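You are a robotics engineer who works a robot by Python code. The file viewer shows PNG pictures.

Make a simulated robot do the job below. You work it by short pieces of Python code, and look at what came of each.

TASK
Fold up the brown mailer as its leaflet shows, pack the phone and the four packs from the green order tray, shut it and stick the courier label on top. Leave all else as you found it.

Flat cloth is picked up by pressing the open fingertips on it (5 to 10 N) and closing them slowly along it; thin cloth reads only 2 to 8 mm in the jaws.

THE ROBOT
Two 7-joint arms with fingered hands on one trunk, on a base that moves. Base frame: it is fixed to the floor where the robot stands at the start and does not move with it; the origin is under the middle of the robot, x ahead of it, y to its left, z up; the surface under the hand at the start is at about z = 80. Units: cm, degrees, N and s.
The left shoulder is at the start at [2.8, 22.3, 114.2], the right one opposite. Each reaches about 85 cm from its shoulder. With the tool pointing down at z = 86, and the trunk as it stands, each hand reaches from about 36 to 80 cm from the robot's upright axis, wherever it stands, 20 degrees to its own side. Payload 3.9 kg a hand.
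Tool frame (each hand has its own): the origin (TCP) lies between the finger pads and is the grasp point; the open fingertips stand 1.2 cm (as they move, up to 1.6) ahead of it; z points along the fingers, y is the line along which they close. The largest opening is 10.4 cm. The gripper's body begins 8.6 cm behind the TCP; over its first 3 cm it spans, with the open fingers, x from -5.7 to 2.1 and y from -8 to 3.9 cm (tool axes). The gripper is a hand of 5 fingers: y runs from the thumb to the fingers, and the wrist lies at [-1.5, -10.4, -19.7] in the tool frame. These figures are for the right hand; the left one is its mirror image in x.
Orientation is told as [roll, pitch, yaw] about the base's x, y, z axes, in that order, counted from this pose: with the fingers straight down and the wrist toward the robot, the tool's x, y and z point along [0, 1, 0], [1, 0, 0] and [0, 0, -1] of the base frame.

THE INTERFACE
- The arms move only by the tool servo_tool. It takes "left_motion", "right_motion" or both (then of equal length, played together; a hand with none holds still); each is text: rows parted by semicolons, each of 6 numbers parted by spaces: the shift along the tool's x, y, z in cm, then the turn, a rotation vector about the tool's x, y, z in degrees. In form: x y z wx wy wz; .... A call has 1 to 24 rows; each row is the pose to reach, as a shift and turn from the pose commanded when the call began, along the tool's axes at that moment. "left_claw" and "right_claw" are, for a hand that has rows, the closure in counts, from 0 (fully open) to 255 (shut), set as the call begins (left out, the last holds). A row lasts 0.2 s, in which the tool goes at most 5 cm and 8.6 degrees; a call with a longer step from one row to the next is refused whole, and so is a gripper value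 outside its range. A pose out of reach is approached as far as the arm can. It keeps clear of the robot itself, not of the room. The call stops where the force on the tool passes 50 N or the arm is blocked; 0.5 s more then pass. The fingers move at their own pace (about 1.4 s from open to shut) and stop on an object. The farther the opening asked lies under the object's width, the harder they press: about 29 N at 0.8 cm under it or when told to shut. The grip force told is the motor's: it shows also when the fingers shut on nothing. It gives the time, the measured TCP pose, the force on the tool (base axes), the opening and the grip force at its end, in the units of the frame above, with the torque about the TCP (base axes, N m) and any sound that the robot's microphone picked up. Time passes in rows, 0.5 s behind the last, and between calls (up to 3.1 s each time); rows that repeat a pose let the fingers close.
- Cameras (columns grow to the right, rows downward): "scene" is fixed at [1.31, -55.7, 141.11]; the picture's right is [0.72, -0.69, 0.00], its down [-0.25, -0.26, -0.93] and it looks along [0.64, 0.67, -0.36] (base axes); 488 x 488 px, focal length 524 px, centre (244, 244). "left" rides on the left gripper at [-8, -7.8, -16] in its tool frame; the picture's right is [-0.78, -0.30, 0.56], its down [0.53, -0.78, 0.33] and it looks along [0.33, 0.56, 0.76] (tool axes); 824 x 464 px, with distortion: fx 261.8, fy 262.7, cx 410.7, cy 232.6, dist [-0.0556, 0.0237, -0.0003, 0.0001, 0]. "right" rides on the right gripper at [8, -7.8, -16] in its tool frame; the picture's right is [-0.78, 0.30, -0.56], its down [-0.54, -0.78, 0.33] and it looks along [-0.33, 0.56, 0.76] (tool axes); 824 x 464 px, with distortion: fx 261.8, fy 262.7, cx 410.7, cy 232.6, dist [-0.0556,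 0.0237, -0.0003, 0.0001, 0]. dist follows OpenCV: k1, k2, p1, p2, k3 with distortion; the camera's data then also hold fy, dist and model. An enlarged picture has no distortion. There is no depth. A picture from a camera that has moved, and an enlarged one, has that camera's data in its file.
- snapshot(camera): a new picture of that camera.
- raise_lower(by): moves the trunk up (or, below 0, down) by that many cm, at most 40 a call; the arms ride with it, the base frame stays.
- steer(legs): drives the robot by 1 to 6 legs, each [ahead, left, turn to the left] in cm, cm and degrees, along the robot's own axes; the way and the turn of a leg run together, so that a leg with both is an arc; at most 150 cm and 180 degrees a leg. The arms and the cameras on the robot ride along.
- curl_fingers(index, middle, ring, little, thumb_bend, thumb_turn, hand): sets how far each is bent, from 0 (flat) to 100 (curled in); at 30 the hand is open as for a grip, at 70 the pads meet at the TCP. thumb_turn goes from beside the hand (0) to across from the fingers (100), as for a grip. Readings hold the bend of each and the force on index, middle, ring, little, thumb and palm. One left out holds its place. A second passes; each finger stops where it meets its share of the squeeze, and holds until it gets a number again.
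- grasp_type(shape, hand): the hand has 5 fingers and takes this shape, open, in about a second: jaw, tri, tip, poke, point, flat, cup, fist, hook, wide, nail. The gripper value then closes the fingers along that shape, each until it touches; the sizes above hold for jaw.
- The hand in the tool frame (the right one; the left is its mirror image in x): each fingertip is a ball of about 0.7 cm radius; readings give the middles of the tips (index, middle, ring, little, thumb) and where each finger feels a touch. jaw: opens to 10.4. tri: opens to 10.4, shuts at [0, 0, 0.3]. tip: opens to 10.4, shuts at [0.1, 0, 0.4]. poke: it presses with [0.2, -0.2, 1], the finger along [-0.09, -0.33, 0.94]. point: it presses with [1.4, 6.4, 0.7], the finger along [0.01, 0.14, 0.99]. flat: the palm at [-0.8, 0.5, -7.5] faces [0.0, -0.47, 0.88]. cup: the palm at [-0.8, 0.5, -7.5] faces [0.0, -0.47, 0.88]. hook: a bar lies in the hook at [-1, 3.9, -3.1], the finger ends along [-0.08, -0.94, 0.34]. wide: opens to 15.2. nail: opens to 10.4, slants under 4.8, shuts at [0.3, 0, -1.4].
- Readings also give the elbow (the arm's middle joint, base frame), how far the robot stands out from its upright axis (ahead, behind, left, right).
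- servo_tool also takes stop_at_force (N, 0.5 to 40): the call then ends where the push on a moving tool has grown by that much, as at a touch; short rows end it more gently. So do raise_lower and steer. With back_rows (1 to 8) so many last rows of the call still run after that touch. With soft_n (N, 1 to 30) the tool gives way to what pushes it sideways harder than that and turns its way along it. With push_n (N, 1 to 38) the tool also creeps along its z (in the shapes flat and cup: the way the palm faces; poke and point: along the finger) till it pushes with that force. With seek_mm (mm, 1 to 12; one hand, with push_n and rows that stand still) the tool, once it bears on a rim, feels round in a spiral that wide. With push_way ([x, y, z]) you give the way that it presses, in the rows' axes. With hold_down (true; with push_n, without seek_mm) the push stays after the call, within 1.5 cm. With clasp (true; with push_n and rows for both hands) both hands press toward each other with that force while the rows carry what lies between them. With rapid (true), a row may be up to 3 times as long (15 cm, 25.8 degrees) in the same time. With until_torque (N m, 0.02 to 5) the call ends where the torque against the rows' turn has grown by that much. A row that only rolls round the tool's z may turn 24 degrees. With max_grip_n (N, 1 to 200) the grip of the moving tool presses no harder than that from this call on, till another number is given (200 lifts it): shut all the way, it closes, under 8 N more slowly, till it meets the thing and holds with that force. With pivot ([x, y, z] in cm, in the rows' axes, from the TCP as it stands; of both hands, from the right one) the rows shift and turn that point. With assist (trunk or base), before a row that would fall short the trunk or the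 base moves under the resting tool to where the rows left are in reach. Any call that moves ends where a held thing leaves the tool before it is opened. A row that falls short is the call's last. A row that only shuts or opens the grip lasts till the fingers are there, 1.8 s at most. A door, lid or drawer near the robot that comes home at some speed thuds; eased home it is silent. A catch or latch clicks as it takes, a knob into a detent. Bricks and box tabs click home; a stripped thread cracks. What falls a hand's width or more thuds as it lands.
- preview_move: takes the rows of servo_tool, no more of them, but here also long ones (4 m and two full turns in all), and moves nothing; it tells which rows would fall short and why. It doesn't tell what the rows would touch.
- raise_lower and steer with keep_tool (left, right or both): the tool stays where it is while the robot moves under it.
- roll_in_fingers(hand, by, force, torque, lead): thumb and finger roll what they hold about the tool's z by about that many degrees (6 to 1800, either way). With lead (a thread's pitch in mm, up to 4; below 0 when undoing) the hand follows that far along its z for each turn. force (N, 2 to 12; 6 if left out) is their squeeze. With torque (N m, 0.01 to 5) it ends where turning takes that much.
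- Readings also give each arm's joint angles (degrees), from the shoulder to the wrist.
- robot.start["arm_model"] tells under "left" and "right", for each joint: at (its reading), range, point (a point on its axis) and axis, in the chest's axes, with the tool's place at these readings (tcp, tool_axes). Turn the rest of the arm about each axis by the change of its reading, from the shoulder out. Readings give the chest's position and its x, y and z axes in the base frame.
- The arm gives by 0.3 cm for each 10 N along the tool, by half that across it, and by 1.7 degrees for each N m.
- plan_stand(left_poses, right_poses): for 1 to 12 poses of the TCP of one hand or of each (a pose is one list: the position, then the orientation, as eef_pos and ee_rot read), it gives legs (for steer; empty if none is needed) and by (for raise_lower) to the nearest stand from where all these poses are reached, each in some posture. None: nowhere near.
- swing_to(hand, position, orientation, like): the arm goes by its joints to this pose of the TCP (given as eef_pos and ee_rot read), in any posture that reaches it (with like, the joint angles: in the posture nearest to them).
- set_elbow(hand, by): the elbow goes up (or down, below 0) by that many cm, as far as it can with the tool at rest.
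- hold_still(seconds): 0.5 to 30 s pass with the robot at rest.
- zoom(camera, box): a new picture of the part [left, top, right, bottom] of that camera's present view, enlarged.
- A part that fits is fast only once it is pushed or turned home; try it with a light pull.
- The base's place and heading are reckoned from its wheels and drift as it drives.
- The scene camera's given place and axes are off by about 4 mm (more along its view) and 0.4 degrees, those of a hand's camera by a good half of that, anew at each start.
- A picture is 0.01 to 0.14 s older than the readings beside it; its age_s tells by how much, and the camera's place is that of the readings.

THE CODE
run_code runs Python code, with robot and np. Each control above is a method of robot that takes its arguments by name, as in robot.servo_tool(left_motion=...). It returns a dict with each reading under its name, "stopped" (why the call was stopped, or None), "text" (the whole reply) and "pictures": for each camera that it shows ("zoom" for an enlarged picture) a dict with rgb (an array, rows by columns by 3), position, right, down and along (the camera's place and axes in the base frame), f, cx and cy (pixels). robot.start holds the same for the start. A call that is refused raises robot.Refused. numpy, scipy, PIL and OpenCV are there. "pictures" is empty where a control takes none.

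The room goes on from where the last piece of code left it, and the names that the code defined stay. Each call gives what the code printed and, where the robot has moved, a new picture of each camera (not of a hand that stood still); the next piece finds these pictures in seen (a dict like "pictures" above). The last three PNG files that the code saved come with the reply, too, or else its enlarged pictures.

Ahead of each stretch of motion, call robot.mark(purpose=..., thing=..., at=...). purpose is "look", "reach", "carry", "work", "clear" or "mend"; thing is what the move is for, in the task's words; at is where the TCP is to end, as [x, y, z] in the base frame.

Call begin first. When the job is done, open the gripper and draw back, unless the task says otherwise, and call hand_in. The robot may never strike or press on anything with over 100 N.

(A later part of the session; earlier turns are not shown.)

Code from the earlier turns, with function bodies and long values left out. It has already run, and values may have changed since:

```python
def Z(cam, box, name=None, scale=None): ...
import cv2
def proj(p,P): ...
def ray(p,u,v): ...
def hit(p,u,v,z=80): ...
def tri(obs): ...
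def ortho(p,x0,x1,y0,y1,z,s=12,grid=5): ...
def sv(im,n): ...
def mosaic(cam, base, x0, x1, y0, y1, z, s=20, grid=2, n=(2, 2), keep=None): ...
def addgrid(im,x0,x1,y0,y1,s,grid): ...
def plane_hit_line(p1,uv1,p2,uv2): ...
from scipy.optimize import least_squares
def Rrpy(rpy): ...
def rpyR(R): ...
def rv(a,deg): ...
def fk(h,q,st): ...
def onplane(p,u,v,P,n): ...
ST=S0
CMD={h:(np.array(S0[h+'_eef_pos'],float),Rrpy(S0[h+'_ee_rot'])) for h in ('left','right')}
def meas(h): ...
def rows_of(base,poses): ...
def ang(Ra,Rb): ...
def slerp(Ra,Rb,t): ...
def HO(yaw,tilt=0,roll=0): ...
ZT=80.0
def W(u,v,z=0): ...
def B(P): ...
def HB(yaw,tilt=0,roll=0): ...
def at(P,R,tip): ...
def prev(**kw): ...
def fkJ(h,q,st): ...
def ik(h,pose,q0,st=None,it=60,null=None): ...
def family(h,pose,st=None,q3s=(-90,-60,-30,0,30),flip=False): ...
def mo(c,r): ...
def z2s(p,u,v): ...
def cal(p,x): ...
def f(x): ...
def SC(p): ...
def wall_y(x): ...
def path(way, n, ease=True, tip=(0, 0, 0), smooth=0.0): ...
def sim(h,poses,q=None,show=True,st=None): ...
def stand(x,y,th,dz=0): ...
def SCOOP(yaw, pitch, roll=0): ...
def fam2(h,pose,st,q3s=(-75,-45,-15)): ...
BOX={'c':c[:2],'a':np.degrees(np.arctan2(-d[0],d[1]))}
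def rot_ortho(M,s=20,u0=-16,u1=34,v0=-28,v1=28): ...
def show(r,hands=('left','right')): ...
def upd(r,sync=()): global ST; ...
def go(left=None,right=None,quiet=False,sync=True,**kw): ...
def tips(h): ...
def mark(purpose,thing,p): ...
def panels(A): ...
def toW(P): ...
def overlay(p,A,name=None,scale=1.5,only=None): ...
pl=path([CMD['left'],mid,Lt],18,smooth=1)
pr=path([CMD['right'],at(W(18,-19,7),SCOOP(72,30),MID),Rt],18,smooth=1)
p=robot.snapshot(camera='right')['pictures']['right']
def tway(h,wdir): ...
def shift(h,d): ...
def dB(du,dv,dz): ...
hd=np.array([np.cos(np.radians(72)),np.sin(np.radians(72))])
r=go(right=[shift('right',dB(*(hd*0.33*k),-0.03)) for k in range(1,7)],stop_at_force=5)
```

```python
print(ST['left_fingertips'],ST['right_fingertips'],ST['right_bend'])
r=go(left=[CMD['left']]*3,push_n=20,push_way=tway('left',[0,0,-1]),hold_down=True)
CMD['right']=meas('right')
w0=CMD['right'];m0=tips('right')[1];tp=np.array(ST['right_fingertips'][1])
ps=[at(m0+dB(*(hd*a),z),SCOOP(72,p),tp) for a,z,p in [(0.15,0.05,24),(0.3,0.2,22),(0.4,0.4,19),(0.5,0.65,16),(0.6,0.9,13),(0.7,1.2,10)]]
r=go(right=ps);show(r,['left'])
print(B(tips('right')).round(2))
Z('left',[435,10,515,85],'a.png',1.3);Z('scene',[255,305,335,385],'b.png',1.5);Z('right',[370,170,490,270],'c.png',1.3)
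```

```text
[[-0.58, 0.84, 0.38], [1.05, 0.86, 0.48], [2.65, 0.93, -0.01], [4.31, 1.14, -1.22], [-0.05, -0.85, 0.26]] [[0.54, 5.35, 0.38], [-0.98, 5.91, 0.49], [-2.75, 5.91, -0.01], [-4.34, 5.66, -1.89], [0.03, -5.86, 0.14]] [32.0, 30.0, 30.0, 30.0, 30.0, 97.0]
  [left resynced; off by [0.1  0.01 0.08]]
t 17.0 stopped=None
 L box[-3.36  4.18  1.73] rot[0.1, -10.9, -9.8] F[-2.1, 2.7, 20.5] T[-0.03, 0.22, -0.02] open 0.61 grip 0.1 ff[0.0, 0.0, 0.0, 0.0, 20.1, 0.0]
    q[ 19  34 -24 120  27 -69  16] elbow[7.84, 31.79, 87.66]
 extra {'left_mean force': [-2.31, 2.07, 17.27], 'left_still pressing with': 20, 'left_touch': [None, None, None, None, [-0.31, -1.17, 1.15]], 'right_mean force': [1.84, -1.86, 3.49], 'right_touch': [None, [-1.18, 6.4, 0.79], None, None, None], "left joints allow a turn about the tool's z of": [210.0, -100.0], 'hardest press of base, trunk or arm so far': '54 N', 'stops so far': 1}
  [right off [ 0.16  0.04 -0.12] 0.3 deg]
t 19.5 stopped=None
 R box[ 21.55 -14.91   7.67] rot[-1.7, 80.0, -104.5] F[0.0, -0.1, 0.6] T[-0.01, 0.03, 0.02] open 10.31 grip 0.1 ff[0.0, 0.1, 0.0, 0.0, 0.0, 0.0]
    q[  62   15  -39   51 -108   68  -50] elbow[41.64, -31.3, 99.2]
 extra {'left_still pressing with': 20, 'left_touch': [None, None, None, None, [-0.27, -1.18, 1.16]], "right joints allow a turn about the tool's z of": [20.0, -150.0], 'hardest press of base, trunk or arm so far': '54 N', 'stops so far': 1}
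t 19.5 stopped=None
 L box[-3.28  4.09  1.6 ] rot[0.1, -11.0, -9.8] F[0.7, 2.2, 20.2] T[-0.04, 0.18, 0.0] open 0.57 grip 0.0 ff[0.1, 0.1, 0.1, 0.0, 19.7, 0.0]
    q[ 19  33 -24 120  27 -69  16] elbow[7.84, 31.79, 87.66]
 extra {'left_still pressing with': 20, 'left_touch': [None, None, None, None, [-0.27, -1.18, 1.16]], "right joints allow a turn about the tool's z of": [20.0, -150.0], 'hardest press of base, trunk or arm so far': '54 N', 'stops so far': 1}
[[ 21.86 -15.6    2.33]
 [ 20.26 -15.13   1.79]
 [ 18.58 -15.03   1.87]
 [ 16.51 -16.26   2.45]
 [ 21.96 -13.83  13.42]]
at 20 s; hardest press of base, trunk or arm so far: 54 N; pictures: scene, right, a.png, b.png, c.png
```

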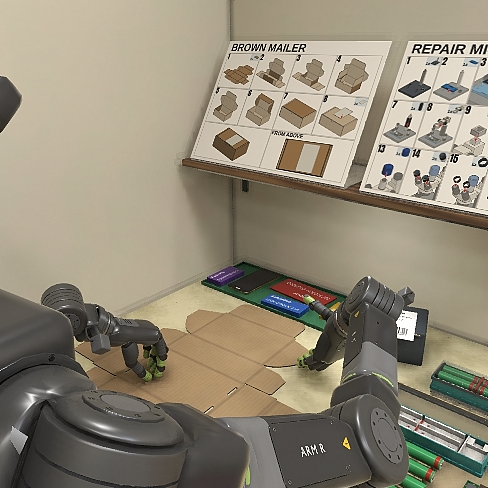

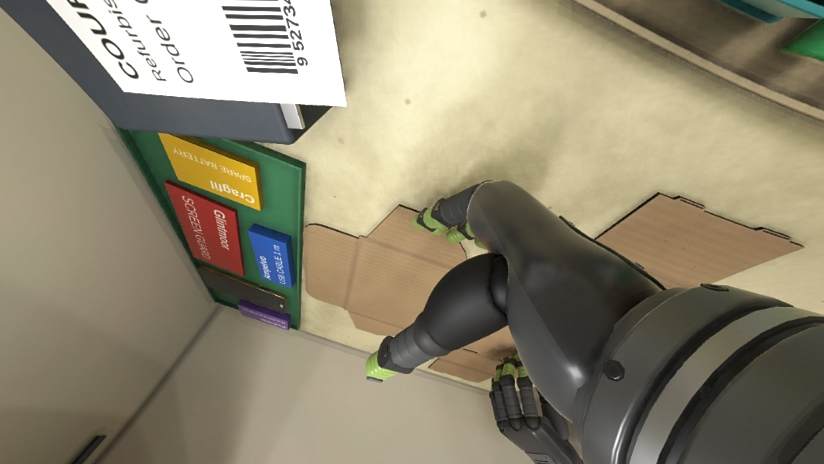

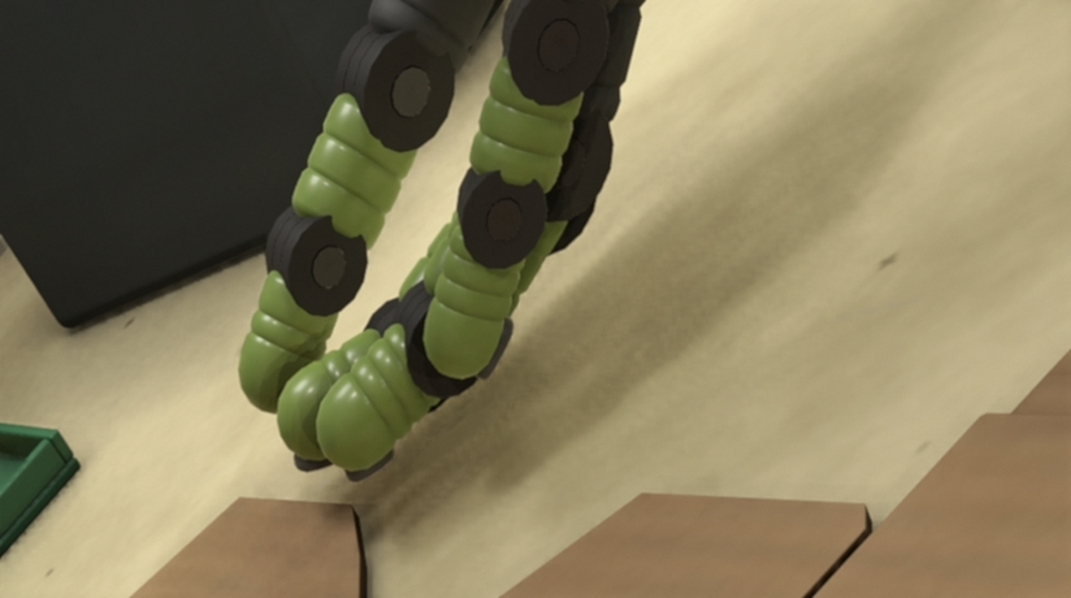

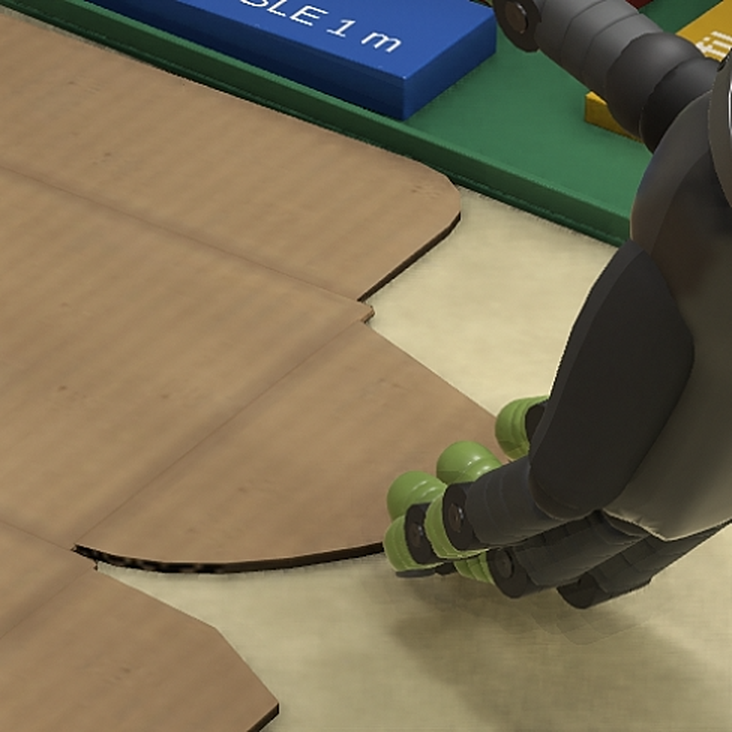

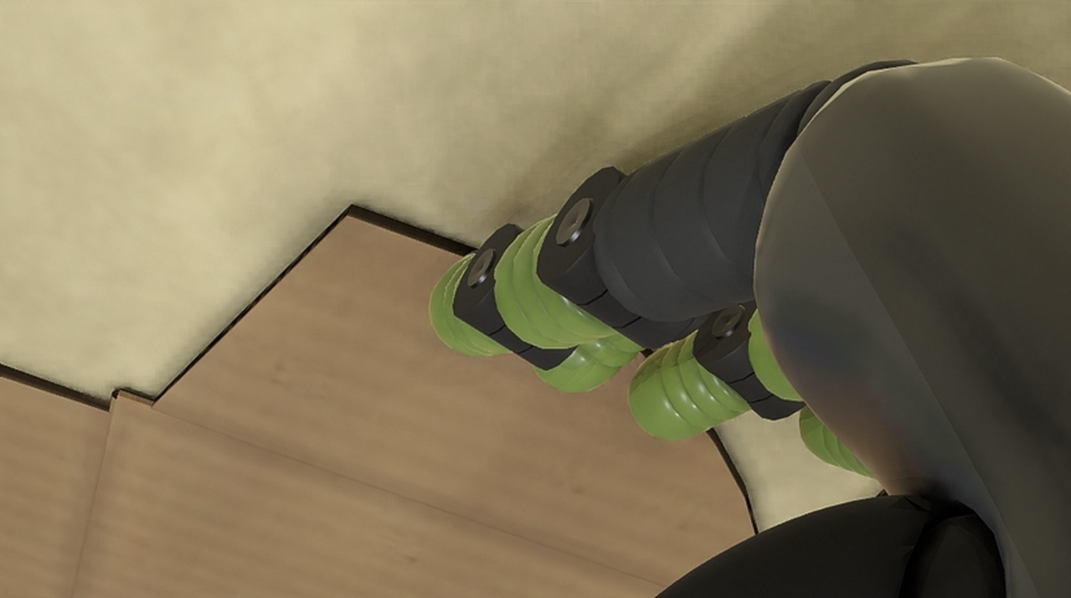

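```python
def snap(c):
    p=robot.snapshot(camera=c)['pictures'][c]
    return SC(p) if c=='scene' else p
def brown(rgb):
    f=cv2.GaussianBlur(rgb.astype(np.float32),(0,0),0.7);s=f.sum(2)+1
    return ((f[...,0]-f[...,1])/s),f
def edgepts(A,only=None,step=0.7):
    out=[]
    for n,P in panels(A).items():
        if only and n not in only: continue
        for i in range(len(P)):
            a,b=P[i],P[(i+1)%len(P)];k=max(1,int(np.linalg.norm(b-a)/step))
            out+= [(n,i,(j+.5)/k) for j in range(k)]
    return out
pL=snap('left');pR=snap('right');pS=snap('scene')
def bortho(p,u0,u1,v0,v1,z=0.25,s=20,grid=2):
    us=u1-(np.arange(int((u1-u0)*s))+.5)/s; vs=v1-(np.arange(int((v1-v0)*s))+.5)/s
    U,V=np.meshgrid(us,vs,indexing='ij');a=np.radians(BOX['a'])
    X=BOX['c'][0]+U*np.cos(a)-V*np.sin(a);Y=BOX['c'][1]+U*np.sin(a)+V*np.cos(a)
    uv=proj(p,np.stack([X,Y,np.full_like(X,ZT+z)],-1)).astype(np.float32)
    im=cv2.remap(np.ascontiguousarray(p['rgb']),uv[...,0],uv[...,1],cv2.INTER_CUBIC)
    return addgrid(im,u0,u1,v0,v1,s,grid) if grid else im
TAB={'c':BOX['c'].copy(),'a':BOX['a']}
sv(bortho(pL,-18,28,-28,14),'a.png');sv(bortho(SC(Z('scene',[60,290,320,430])),-18,34,-28,28),'b.png')
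```

```text
at 20 s; hardest press of base, trunk or arm so far: 54 N; pictures: a.png, b.png
```

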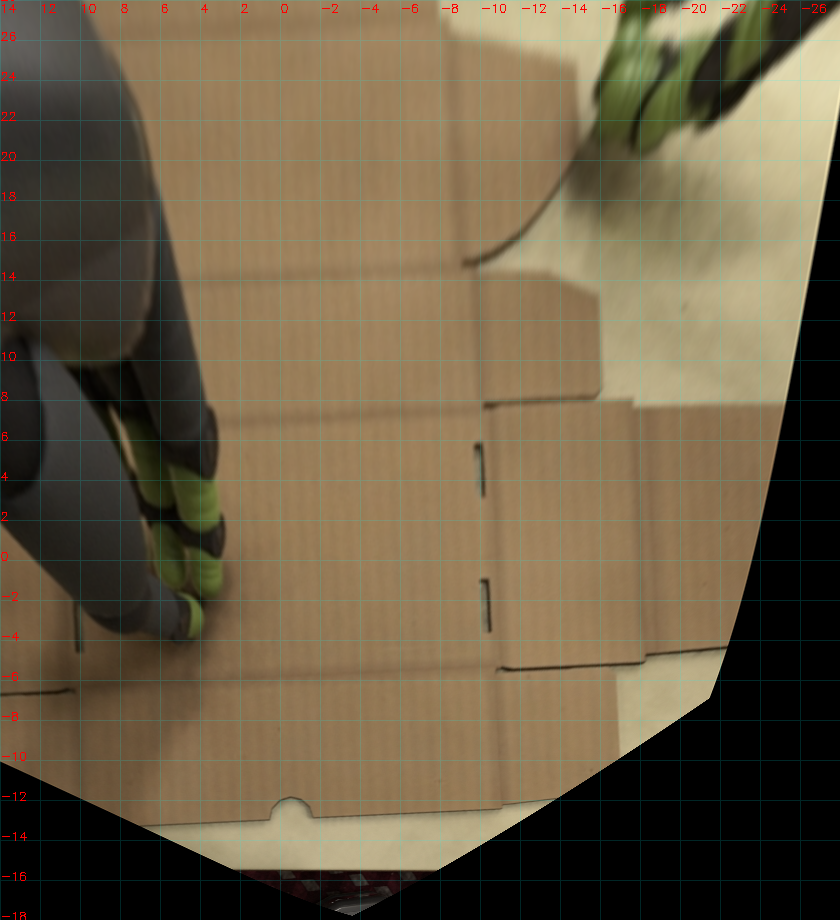

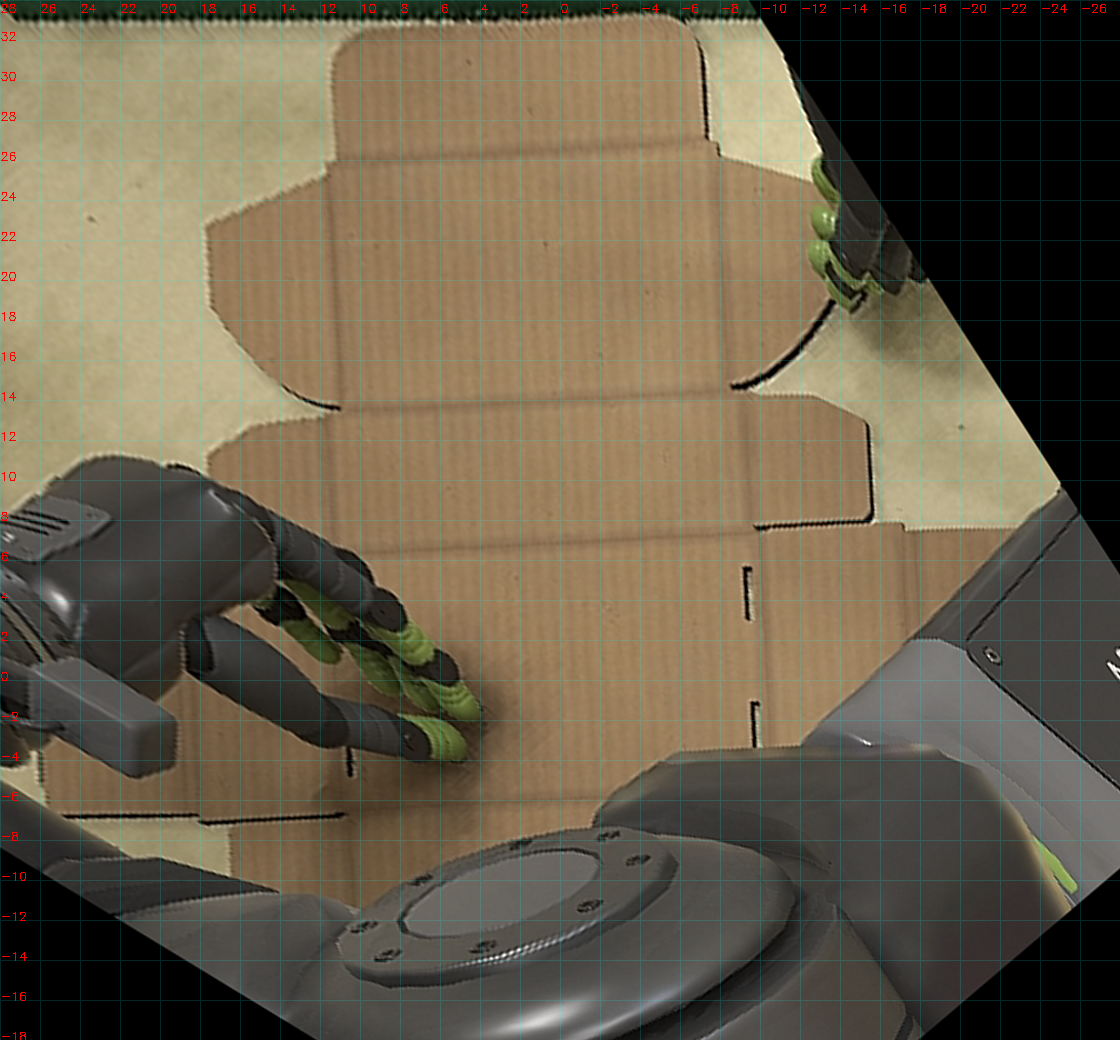

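```python
def WT(u,v,z=0):
    a=np.radians(TAB['a']);return np.array([TAB['c'][0]+u*np.cos(a)-v*np.sin(a),TAB['c'][1]+u*np.sin(a)+v*np.cos(a),ZT+z])
def BT(P):
    a=np.radians(TAB['a']);P=np.asarray(P,float);d=P[...,:2]-TAB['c']
    return np.stack([d[...,0]*np.cos(a)+d[...,1]*np.sin(a),-d[...,0]*np.sin(a)+d[...,1]*np.cos(a),P[...,2]-ZT],-1)
def setbox(u,v,da): BOX['c']=WT(u,v)[:2];BOX['a']=TAB['a']+da
IDX=np.array([0.6,5.8,0.3])
def moved(dist,st=None):
    st=st or ST;th=np.radians(st['robot x, y, heading'][2]);d=dist*np.array([np.cos(th),np.sin(th),0])
    return {**st,'chest position':np.array(st['chest position'])+d},d
st2,d2=moved(-6.5)
setbox(.55,.2,2.9)
Lh=(W(2.6,2,3.2)-d2,HB(-70,0));Lh2=(W(2.6,2,1.3),HB(-70,0))
pl=path([CMD['left'],shift('left',[.3,0,1.5]),Lh],14,smooth=.5)
ol=sim('left',pl)
setbox(-5,0,0)
Lh3=(W(2.6,2,1.3),HB(-70,0))
ol2=sim('left',[Lh2,Lh3],ol[-1][0],st=st2)
print('pinch');ol3=sim('left',path([Lh3,(W(-2,3,10),HB(-30,5)),(W(-6.5,3,6),HB(0,10)),(W(-6,3,16),HB(0,15))],16),ol2[-1][0],st=st2)
for hdg,pt in((50,15),(65,10)):
    print('R',hdg)
    Rp=at(W(-15.5,-9,-1.5),SCOOP(hdg,pt),IDX)
    orr=sim('right',path([CMD['right'],at(WT(10,-20,8),SCOOP(70,15),IDX),at(W(-15,-11,6)-d2,SCOOP(hdg,pt),IDX)],14),show=False)
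    orr=sim('right',path([at(W(-15,-11,6),SCOOP(hdg,pt),IDX),Rp,at(W(-12,-7,0),SCOOP(hdg,pt),IDX),at(W(-7,-7,5),SCOOP(hdg,pt),IDX),at(W(-4,-7,4.5),SCOOP(hdg,pt),IDX)],12),orr[-1][0],st=st2)
    orr=sim('right',path([at(W(-4,-7,9),SCOOP(hdg,pt),IDX),at(W(15,-18,2),SCOOP(90,0),IDX),at(W(15,-9,3),SCOOP(90,-15),IDX)],12),orr[-1][0],st=st2)
```

```text
l 0 [ 21.  33. -24. 120.  29. -70.  16.] err 0.0 elbow [ 9. 32. 88.] wrist [ 34.  20. 100.] wall 8.8
  l 2 [ 26.  34. -26. 115.  37. -69.   9.] err 0.0 elbow [11. 33. 89.] wrist [ 36.  22. 101.] wall 8.1
  l 4 [ 32.  34. -28. 107.  46. -68.  -2.] err 0.0 elbow [13. 33. 91.] wrist [ 40.  23. 101.] wall 7.8
  l 6 [ 39.  33. -31.  98.  56. -69. -15.] err 0.0 elbow [16. 33. 92.] wrist [ 44.  25. 102.] wall 8.2
  l 8 [ 46.  30. -34.  86.  64. -72. -29.] err 0.0 elbow [20. 32. 94.] wrist [ 48.  26. 102.] wall 9.3
  l 10 [ 53.  26. -36.  75.  69. -76. -41.] err 0.0 elbow [23. 31. 96.] wrist [ 52.  26. 103.] wall 11.0
  l 12 [ 58.  22. -38.  64.  72. -79. -51.] err 0.0 elbow [26. 29. 98.] wrist [ 55.  27. 103.] wall 12.7
  l 13 [ 60.  21. -38.  60.  73. -80. -55.] err 0.0 elbow [27. 29. 98.] wrist [ 56.  27. 103.] wall 13.4
  l 0 [ 59.  20. -38.  58.  73. -78. -57.] err 0.0 elbow [20. 27. 98.] wrist [ 50.  25. 101.] wall 14.6
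  l 1 [ 51.  27. -37.  75.  74. -80. -51.] err 0.0 elbow [16. 30. 95.] wrist [ 45.  25. 101.] wall 11.6
pinch
  l 0 [ 50.  28. -37.  79.  73. -79. -47.] err 0.0 elbow [15. 30. 95.] wrist [ 44.  25. 102.] wall 11.0
  l 3 [ 46.  33. -34.  94.  67. -76. -26.] err 0.0 elbow [12. 32. 94.] wrist [ 40.  24. 104.] wall 8.7
  l 6 [ 42.  37. -30. 110.  55. -78.   1.] err 0.0 elbow [10. 34. 94.] wrist [ 34.  22. 108.] wall 7.1
  l 9 [ 32.  37. -30. 123.  33. -80.  25.] err 0.0 elbow [ 6. 33. 92.] wrist [ 28.  18. 106.] wall 7.4
  l 12 [ 29.  34. -30. 131.  19. -88.  38.] err 0.0 elbow [ 5. 31. 90.] wrist [ 25.  15. 106.] wall 8.9
  l 15 [ 38.  33. -28. 134.  23. -97.  38.] err 0.0 elbow [ 9. 32. 92.] wrist [ 24.  15. 112.] wall 9.0
R 50
  r 0 [  38.   16.  -62.  136. -158.   99.   37.] err 0.0 elbow [ 26. -35.  88.] wrist [ 22. -11. 106.] 
  r 2 [  35.   17.  -66.  132. -163.   94.   37.] err 0.0 elbow [ 25. -36.  87.] wrist [ 21. -10. 103.] 
  r 4 [  37.   18.  -71.  127. -164.   87.   41.] err 0.0 elbow [ 26. -36.  88.] wrist [ 22.  -9. 100.] 
  r 6 [  42.   15.  -67.  122. -158.   87.   38.] err 0.0 elbow [ 28. -34.  90.] wrist [ 25.  -7. 102.] 
  r 8 [  47.   15.  -63.  120. -152.   89.   36.] err 0.0 elbow [ 30. -34.  91.] wrist [ 28.  -7. 105.] 
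  r 10 [  49.   15.  -60.  116. -149.   87.   32.] err 0.0 elbow [ 31. -34.  92.] wrist [ 31.  -6. 106.] 
  r 11 [  49.   15.  -60.  114. -148.   85.   31.] err 0.0 elbow [ 31. -34.  93.] wrist [ 32.  -6. 105.] 
  r 0 [  53.   17.  -56.  115. -141.   86.   27.] err 0.0 elbow [ 32. -34.  95.] wrist [ 34.  -8. 109.] 
  r 2 [  52.   24.  -52.  109. -130.   74.   10.] err 0.0 elbow [ 32. -39.  95.] wrist [ 40. -12. 107.] 
  r 4 [  52.   29.  -49.   96. -111.   64.  -17.] err 0.0 elbow [ 32. -41.  96.] wrist [ 48. -17. 104.] 
  r 6 [ 55.  27. -45.  73. -92.  66. -51.] err 0.0 elbow [ 33. -40.  97.] wrist [ 56. -22. 100.] 
  r 8 [ 60.  20. -41.  49. -82.  73. -76.] err 0.0 elbow [ 35. -36.  98.] wrist [ 62. -23.  97.] 
  r 10 [ 59.  13. -38.  42. -78.  70. -83.] err 0.0 elbow [ 34. -32.  97.] wrist [ 62. -20.  94.] 
  r 11 [ 59.  11. -37.  39. -77.  69. -85.] err 0.0 elbow [ 34. -31.  97.] wrist [ 62. -19.  94.] 
R 65
  r 0 [  33.   24.  -55.  137. -148.   85.   19.] err 0.0 elbow [ 24. -40.  88.] wrist [ 24. -15. 104.] 
  r 2 [  29.   25.  -58.  134. -153.   79.   18.] err 0.0 elbow [ 23. -41.  87.] wrist [ 24. -14. 101.] 
  r 4 [  28.   24.  -60.  129. -155.   75.   16.] err 0.0 elbow [ 22. -40.  87.] wrist [ 24. -13.  98.] 
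  r 6 [  33.   20.  -57.  124. -150.   76.   14.] err 0.0 elbow [ 25. -38.  88.] wrist [ 28. -11. 100.] 
  r 8 [  39.   19.  -53.  121. -144.   79.   13.] err 0.0 elbow [ 27. -37.  89.] wrist [ 31. -11. 103.] 
  r 10 [  42.   19.  -51.  117. -140.   78.   10.] err 0.0 elbow [ 28. -37.  90.] wrist [ 34. -10. 104.] 
  r 11 [  42.   19.  -51.  114. -139.   76.    8.] err 0.0 elbow [ 29. -37.  90.] wrist [ 35. -10. 104.] 
  r 0 [  47.   20.  -48.  114. -132.   79.    6.] err 0.0 elbow [ 30. -37.  92.] wrist [ 37. -11. 108.] 
  r 2 [  47.   24.  -44.  106. -121.   72.   -9.] err 0.0 elbow [ 30. -39.  93.] wrist [ 42. -15. 106.] 
  r 4 [  48.   27.  -41.   92. -107.   68.  -32.] err 0.0 elbow [ 31. -40.  94.] wrist [ 50. -18. 103.] 
  r 6 [ 53.  24. -39.  70. -94.  71. -58.] err 0.0 elbow [ 32. -39.  96.] wrist [ 57. -22. 100.] 
  r 8 [ 58.  18. -36.  48. -87.  75. -76.] err 0.0 elbow [ 34. -35.  97.] wrist [ 62. -23.  97.] 
  r 10 [ 58.  12. -33.  42. -83.  72. -82.] err 0.0 elbow [ 34. -32.  97.] wrist [ 62. -20.  94.] 
  r 11 [ 58.  10. -32.  39. -82.  71. -85.] err 0.0 elbow [ 34. -30.  97.] wrist [ 62. -19.  94.]
at 20 s; hardest press of base, trunk or arm so far: 54 N; pictures: none, as the robot has not moved
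```

```python
setbox(.55,.2,2.9)
mark('mend','brown mailer',CMD['left'][0])
r=upd(robot.set_elbow(hand='left',by=-2.2),('left',));show(r,['left'])
st2,d2=moved(-7.5)
Lh=(W(2.6,2,2.6)-d2,HB(-70,0))
pl=path([CMD['left'],shift('left',[.5,0,1.8]),Lh],14,smooth=.5)
setbox(-5,0,0)
RF=SCOOP(62,10)
Rpre=at(W(-15,-12,5)-d2,RF,IDX)
pr=path([CMD['right'],at(WT(17,-18,6),SCOOP(70,10),IDX),Rpre],14,smooth=1)
ol=sim('left',pl);orr=sim('right',pr);print(prev(left=pl,right=pr).split('\n')[0])
```

```text
t 20.2 stopped=None
 L box[-3.61  4.07  1.61] rot[0.1, -11.0, -9.8] F[1.4, 1.9, 19.8] T[-0.03, 0.19, -0.04] open 0.57 grip 0.0 ff[0.0, 0.0, 0.1, 0.0, 19.6, 0.0]
    q[ 16  28 -19 120  26 -71  11] elbow[7.68, 29.43, 86.24]
 extra {'left_touch': [None, None, None, None, [-0.32, -1.24, 1.18]], 'hardest press of base, trunk or arm so far': '54 N', 'stops so far': 1}
  l 0 [ 19.  28. -20. 120.  27. -73.  11.] err 0.0 elbow [ 9. 29. 86.] wrist [ 34.  20. 100.] wall 11.3
  l 2 [ 24.  29. -21. 115.  34. -73.   5.] err 0.0 elbow [11. 30. 88.] wrist [ 37.  22. 101.] wall 10.5
  l 4 [ 30.  29. -23. 107.  44. -72.  -6.] err 0.0 elbow [13. 31. 89.] wrist [ 40.  23. 101.] wall 10.0
  l 6 [ 37.  28. -26.  96.  53. -72. -18.] err 0.0 elbow [17. 31. 91.] wrist [ 44.  25. 102.] wall 10.2
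  l 8 [ 45.  26. -29.  84.  61. -75. -32.] err 0.0 elbow [20. 30. 93.] wrist [ 49.  26. 102.] wall 11.1
  l 10 [ 52.  22. -31.  72.  66. -78. -44.] err 0.0 elbow [24. 29. 95.] wrist [ 53.  27. 102.] wall 12.6
  l 12 [ 58.  19. -33.  60.  68. -80. -55.] err 0.0 elbow [26. 28. 97.] wrist [ 56.  27. 102.] wall 14.3
  l 13 [ 60.  17. -34.  55.  69. -81. -58.] err 0.0 elbow [27. 27. 98.] wrist [ 57.  27. 102.] wall 15.0
  r 0 [  61.   17.  -39.   58. -109.   70.  -46.] err 0.0 elbow [ 41. -33.  98.] wrist [ 67. -18. 102.] 
  r 2 [  56.   23.  -38.   74. -110.   72.  -35.] err 0.0 elbow [ 40. -36.  97.] wrist [ 63. -19. 104.] 
  r 4 [  50.   27.  -39.   90. -114.   73.  -23.] err 0.0 elbow [ 38. -39.  95.] wrist [ 57. -18. 105.] 
  r 6 [  44.   29.  -40.  106. -121.   73.  -10.] err 0.0 elbow [ 36. -41.  93.] wrist [ 50. -17. 105.] 
  r 8 [  39.   30.  -43.  119. -129.   76.    1.] err 0.0 elbow [ 34. -41.  91.] wrist [ 44. -16. 105.] 
  r 10 [  35.   28.  -46.  129. -138.   80.   11.] err 0.0 elbow [ 32. -41.  90.] wrist [ 37. -15. 105.] 
  r 12 [  32.   26.  -50.  136. -146.   84.   17.] err 0.0 elbow [ 31. -40.  88.] wrist [ 33. -14. 105.] 
  r 13 [  31.   25.  -52.  138. -149.   86.   20.] err 0.0 elbow [ 30. -39.  88.] wrist [ 31. -14. 104.] 
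every row is in reach
at 20 s; hardest press of base, trunk or arm so far: 54 N; pictures: scene
```

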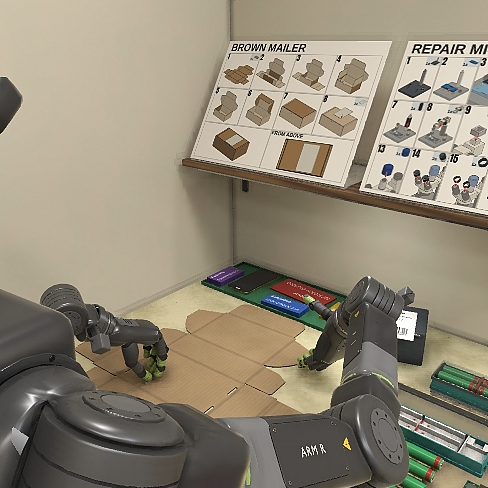

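```python
pl=[shift('left',[0.1,0,1.2])]+path([shift('left',[0.1,0,1.2]),shift('left',[1,0,2]),Lh],13,smooth=.5)
mark('reach','brown mailer',Lh[0]+d2)
r=go(left=pl,right=pr,left_claw=0,right_claw=0,quiet=True);print(r['stopped'])
r=upd(robot.steer(legs=[[-7.5,0,0]]),('left','right'));show(r);print(r['robot x, y, heading'],r['stands out'])
setbox(.55,.2,2.9)
print(B(tips('left')).round(2),BT(tips('right')).round(2))
overlay(snap('left'),{},'a.png');overlay(snap('right'),{},'b.png')
```

```text
[left resynced; off by [-0.17 -0.   -1.19]]
None
t 25.2 stopped=None
 L box[7.93 2.23 1.35] rot[-0.9, 0.0, -62.1] F[-1.0, 0.1, 3.6] T[-0.22, -0.17, -0.08] open 10.39 grip 0.2 ff[0.0, 3.9, 0.1, 0.0, 0.0, 0.1]
    q[ 59  17 -33  55  69 -81 -59] elbow[20.0, 25.35, 97.47]
 R box[-14.86 -10.89  10.61] rot[-2.5, 80.2, -115.6] F[-0.9, -0.1, 0.1] T[0.02, 0.0, 0.01] open 10.31 grip 0.1 ff[0.0, 0.1, 0.0, 0.1, 0.0, 0.0]
    q[  30   24  -52  138 -150   86   19] elbow[22.6, -40.38, 87.36]
 extra {'left_touch': [None, [1.2, 6.33, 1.05], None, None, None], 'hardest press of base, trunk or arm so far': '54 N', 'stops so far': 1}
[-2.23, -10.77, 12.6] [67.0, 38.9, 38.3, 41.7]
[[ 3.94 -3.82  1.03]
 [ 5.51 -3.34  0.97]
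 [ 7.19 -2.89  1.29]
 [ 8.51 -1.95  3.16]
 [ 0.46  7.37  1.1 ]] [[-19.67 -11.6    5.27]
 [-21.17 -10.85   4.73]
 [-22.8  -10.46   4.81]
 [-25.05 -11.3    5.39]
 [-19.25  -9.93  16.36]]
at 25 s; hardest press of base, trunk or arm so far: 54 N; pictures: scene, right, left, a.png, b.png
```

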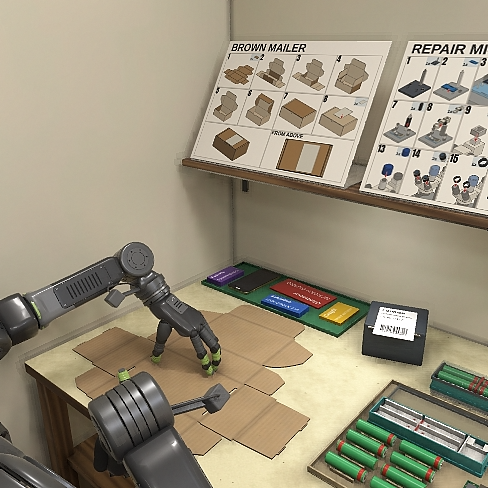

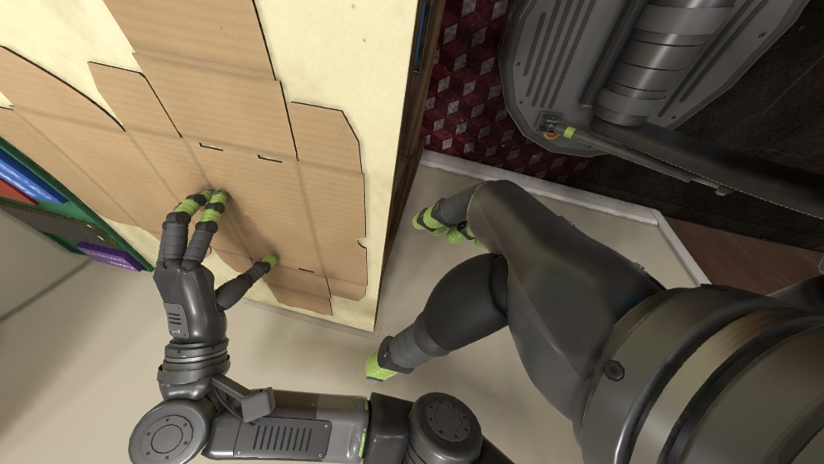

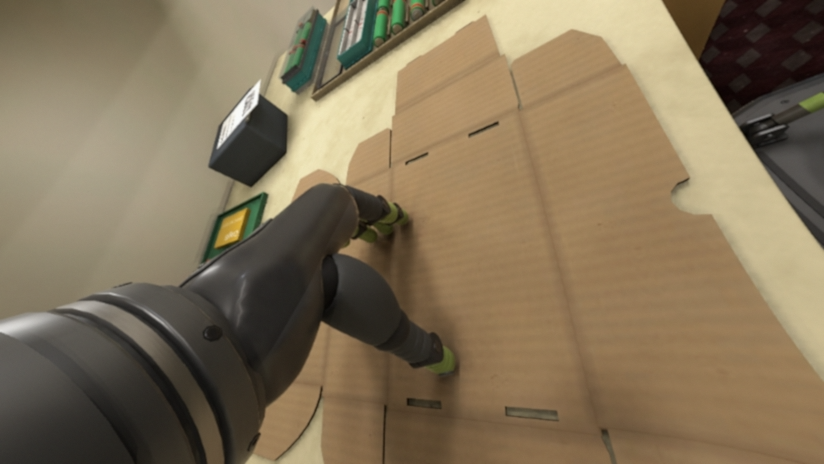

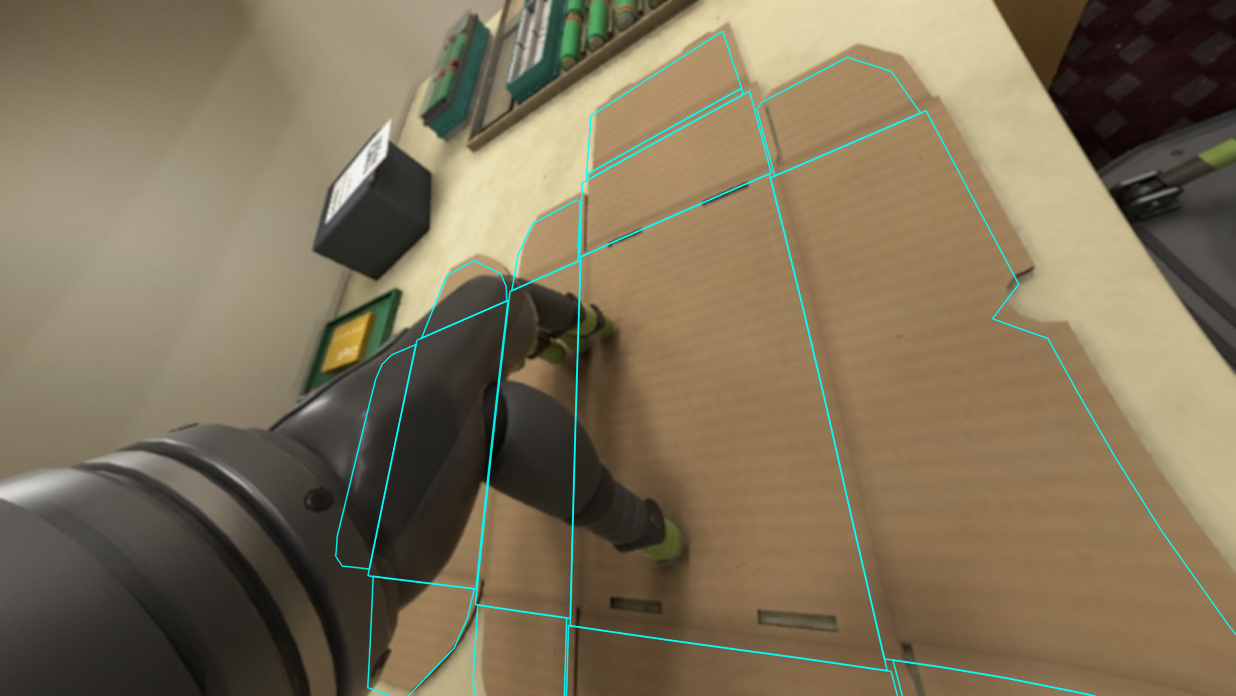

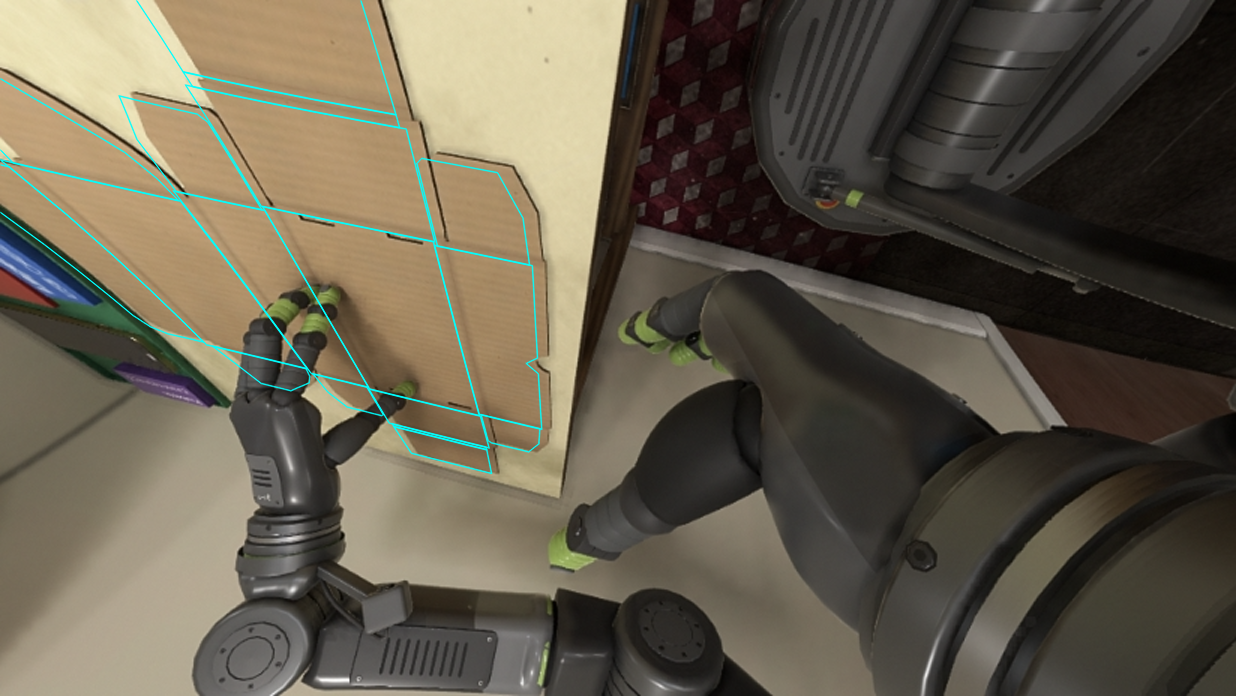

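```python
def ptA(A,name,uv,z=0.0):
    # 3D box-frame place of the flat point uv on a panel
    P0=panels({})[name];P=panels(A)[name]
    M=np.linalg.lstsq(np.c_[P0[:,:2],np.ones(len(P0))],P,rcond=None)[0]
    n=np.cross(M[0],M[1]);return np.r_[uv,1]@M+n*z
def fit(obs,A,free,pose=True,verbose=True):
    A=dict(A);c0=BOX['c'].copy();a0=BOX['a']
    def f(x):
        if pose: BOX['c']=c0+x[:2];BOX['a']=a0+x[2]
        for i,k in enumerate(free): A[k]=x[3+i]
        return np.r_[np.concatenate([(proj(p,W(*ptA(A,n,uv)))-np.array(px))/p['f']*np.linalg.norm(W(*ptA(A,n,uv))-p['position']) for p,n,uv,px in obs]),x[:3]*0.003]
    s=least_squares(f,np.r_[0,0,0,[A.get(k,0) for k in free]]);f(s.x)
    if verbose: print('box at',BT(np.r_[BOX['c'],0])[:2].round(2),'turn %.1f'%(BOX['a']-TAB['a']),{k:round(A[k],1) for k in free},'res',np.linalg.norm(s.fun[:-3].reshape(-1,2),axis=1).round(2))
    return A
pL=snap('left')
fit([(pL,'base',(3.37,10.13),(424,403.3)),(pL,'base',(-3.37,10.13),(531.3,413.3)),(pL,'base',(3.37,-10.13),(416.7,158.7)),(pL,'base',(-3.37,-10.13),(483.3,129.3))],{},[])
print('edge',[BT(hit(pL,*uv,80)).round(2) for uv in [(662,0),(755,148),(823,250)]])
cur=BT(np.r_[BOX['c'],0]);da=BOX['a']-TAB['a']
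R1=rv([np.cos(np.radians(-62)),np.sin(np.radians(-62)),0],5)@CMD['left'][1]
p1=CMD['left'][0]-[0,0,.25]
mark('work','brown mailer',p1+dB(-5,0,0))
r=go(left=[(p1,slerp(CMD['left'][1],R1,.5)),(p1,R1),(p1,R1)],push_n=11,push_way=tway('left',[0,0,-1]))
```

```text
box at [-0.06 -0.3 ] turn 3.0 {} res [0.03 0.03 0.03 0.05]
edge [array([-15.86, -15.85,   0.  ]), array([-15.87,  -2.99,   0.  ]), array([-15.74,   2.26,   0.  ])]
  [left resynced; off by [ 0.13 -0.15  0.17]]
t 25.9 stopped=None
 L box[3.22 2.21 1.27] rot[4.2, -1.1, -62.2] F[-1.1, -0.5, 8.7] T[-0.27, -0.23, -0.04] open 10.39 grip 0.1 ff[0.0, 7.0, 0.1, 0.1, 1.1, 0.0]
    q[ 56  19 -33  61  67 -78 -59] elbow[19.02, 26.3, 96.55]
 extra {'left_touch': [None, [0.76, 6.19, 1.07], None, None, [0.04, -5.85, 0.87]], "left joints allow a turn about the tool's z of": [40.0, -180.0], 'hardest press of base, trunk or arm so far': '54 N', 'stops so far': 1}
at 26 s; hardest press of base, trunk or arm so far: 54 N; pictures: scene, left
```

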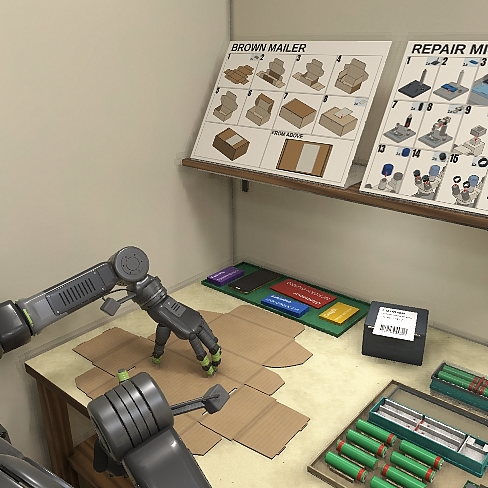

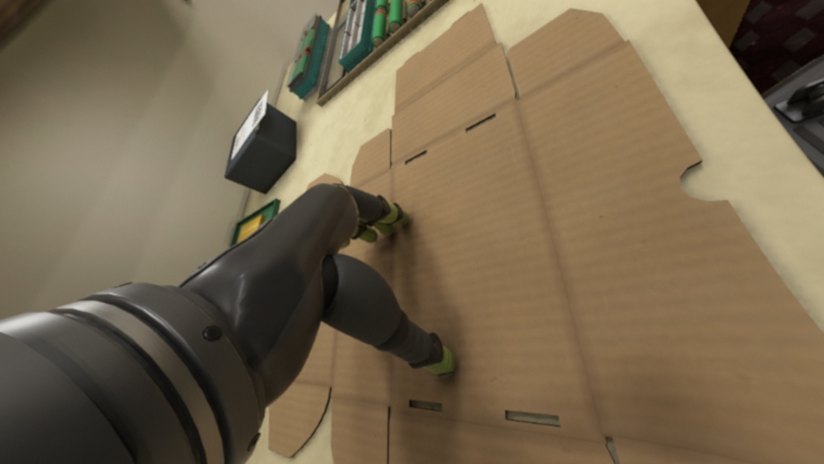

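```python
hdv=np.array([np.cos(np.radians(-62)),np.sin(np.radians(-62)),0]);lat=np.array([-hdv[1],hdv[0],0])
R2=rv(lat,-1.0)@rv(hdv,7)@CMD['left'][1];piv=np.array([-.3,0,.3]);pp=CMD['left'][0]+CMD['left'][1]@piv-[0,0,.2]
ps=[at(pp,slerp(CMD['left'][1],R2,t),piv) for t in (.5,1,1)]
r=go(left=ps,push_n=12,push_way=tway('left',[0,0,-1]))
ff=r['left_finger forces']
if ff[0]+ff[4]>2.5*ff[1]:
    c0=np.r_[BOX['c'],0];c1=WT(-5.6,-0.2,-ZT);rot=TAB['a']-0.5-BOX['a'];p0,Rb=CMD['left']
    ps=[]
    for t in np.linspace(0,1,9)[1:]:
        t=.5*t+.5*(3*t*t-2*t**3);Rz=rv([0,0,1],rot*t);ps.append((c0+(c1-c0)*t+Rz@(p0-c0),Rz@Rb))
    r=go(left=ps,push_n=12,push_way=tway('left',[0,0,-1]),hold_down=True)
    setbox(-5.6,-.2,-.5)
    overlay(snap('left'),{},'a.png');overlay(snap('right'),{},'b.png')
```

```text
[left resynced; off by [-0.05  0.01 -0.02]]
t 26.9 stopped=None
 L box[3.13 2.22 1.08] rot[11.3, -1.4, -62.6] F[-2.8, -2.4, 11.3] T[-0.01, -0.06, -0.02] open 9.92 grip 0.1 ff[0.8, 5.4, 0.0, 0.0, 5.5, 0.0]
    q[ 52  21 -33  70  64 -73 -58] elbow[17.09, 26.88, 94.78]
 extra {'left_touch': [[-0.7, 5.85, 0.88], [0.74, 6.16, 1.16], None, None, [-0.12, -6.29, 0.65]], "left joints allow a turn about the tool's z of": [60.0, -150.0], 'hardest press of base, trunk or arm so far': '54 N', 'stops so far': 1}
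at 27 s; hardest press of base, trunk or arm so far: 54 N; pictures: scene, left
```

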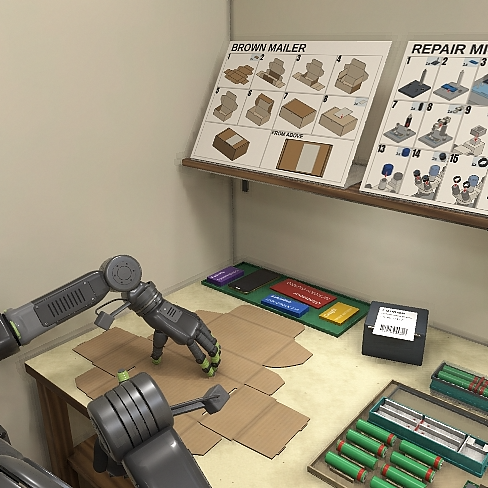

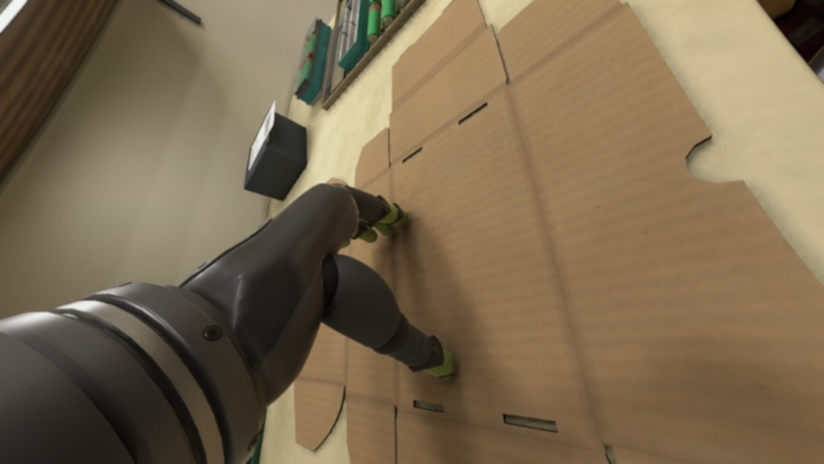

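```python
r=upd(robot.curl_fingers(hand='left',middle=12,ring=12,little=15));show(r,['left']);print(r['left_fingertips'],r['left_bend'])
ff=r['left_finger forces']
pL=snap('left')
if ff[0]+ff[4]>2.5*ff[1] and ff[0]>1.5:
    c0=np.r_[BOX['c'],0];c1=WT(-5.6,-0.2,-ZT);rot=TAB['a']-0.5-BOX['a'];p0,Rb=CMD['left']
    ps=[]
    for t in np.linspace(0,1,9)[1:]:
        t=.5*t+.5*(3*t*t-2*t**3);Rz=rv([0,0,1],rot*t);ps.append((c0+(c1-c0)*t+Rz@(p0-c0),Rz@Rb))
    r=go(left=ps,push_n=11,push_way=tway('left',[0,0,-1]),hold_down=True)
    setbox(-5.6,-.2,-.5)
overlay(snap('left'),{},'a.png');overlay(snap('right'),{},'b.png')
```

```text
t 27.8 stopped=None
 L box[3.18 2.15 1.09] rot[11.2, -0.7, -62.3] F[-0.4, -2.4, 9.5] T[0.06, 0.07, -0.02] open 10.43 grip 5.1 ff[4.4, 0.0, 0.1, 0.1, 5.7, 0.1]
    q[ 52  21 -34  70  64 -73 -58] elbow[16.91, 27.02, 94.64]
 extra {'left_mean force': [-1.28, -2.07, 10.86], 'left_touch': [[-0.7, 5.89, 0.73], None, None, None, [-0.14, -6.24, 0.72]], 'right_mean force': [0.07, -0.08, -0.03], 'hardest press of base, trunk or arm so far': '54 N', 'stops so far': 1}
[[-0.56, 5.89, 0.33], [1.09, 8.41, -0.37], [3.01, 8.44, -1.15], [4.83, 6.77, -2.55], [-0.04, -6.0, 0.09]] [29.0, 15.0, 12.0, 16.0, 34.0, 98.0]
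  [left resynced; off by [0.24 0.13 0.03]]
t 29.9 stopped=None
 L box[-2.01  2.5   1.11] rot[12.0, -1.0, -65.6] F[4.1, -0.3, 12.3] T[0.15, 0.02, -0.01] open 10.49 grip 5.7 ff[4.7, 0.0, 0.0, 0.0, 6.7, 0.0]
    q[ 44  27 -32  84  65 -75 -55] elbow[12.87, 29.14, 92.79]
 extra {'left_still pressing with': 11, 'left_touch': [[-0.54, 5.9, 0.7], None, None, None, [0.15, -6.29, 0.55]], "left joints allow a turn about the tool's z of": [130.0, -120.0], 'hardest press of base, trunk or arm so far': '54 N', 'stops so far': 1}
at 30 s; hardest press of base, trunk or arm so far: 54 N; pictures: scene, left, a.png, b.png
```

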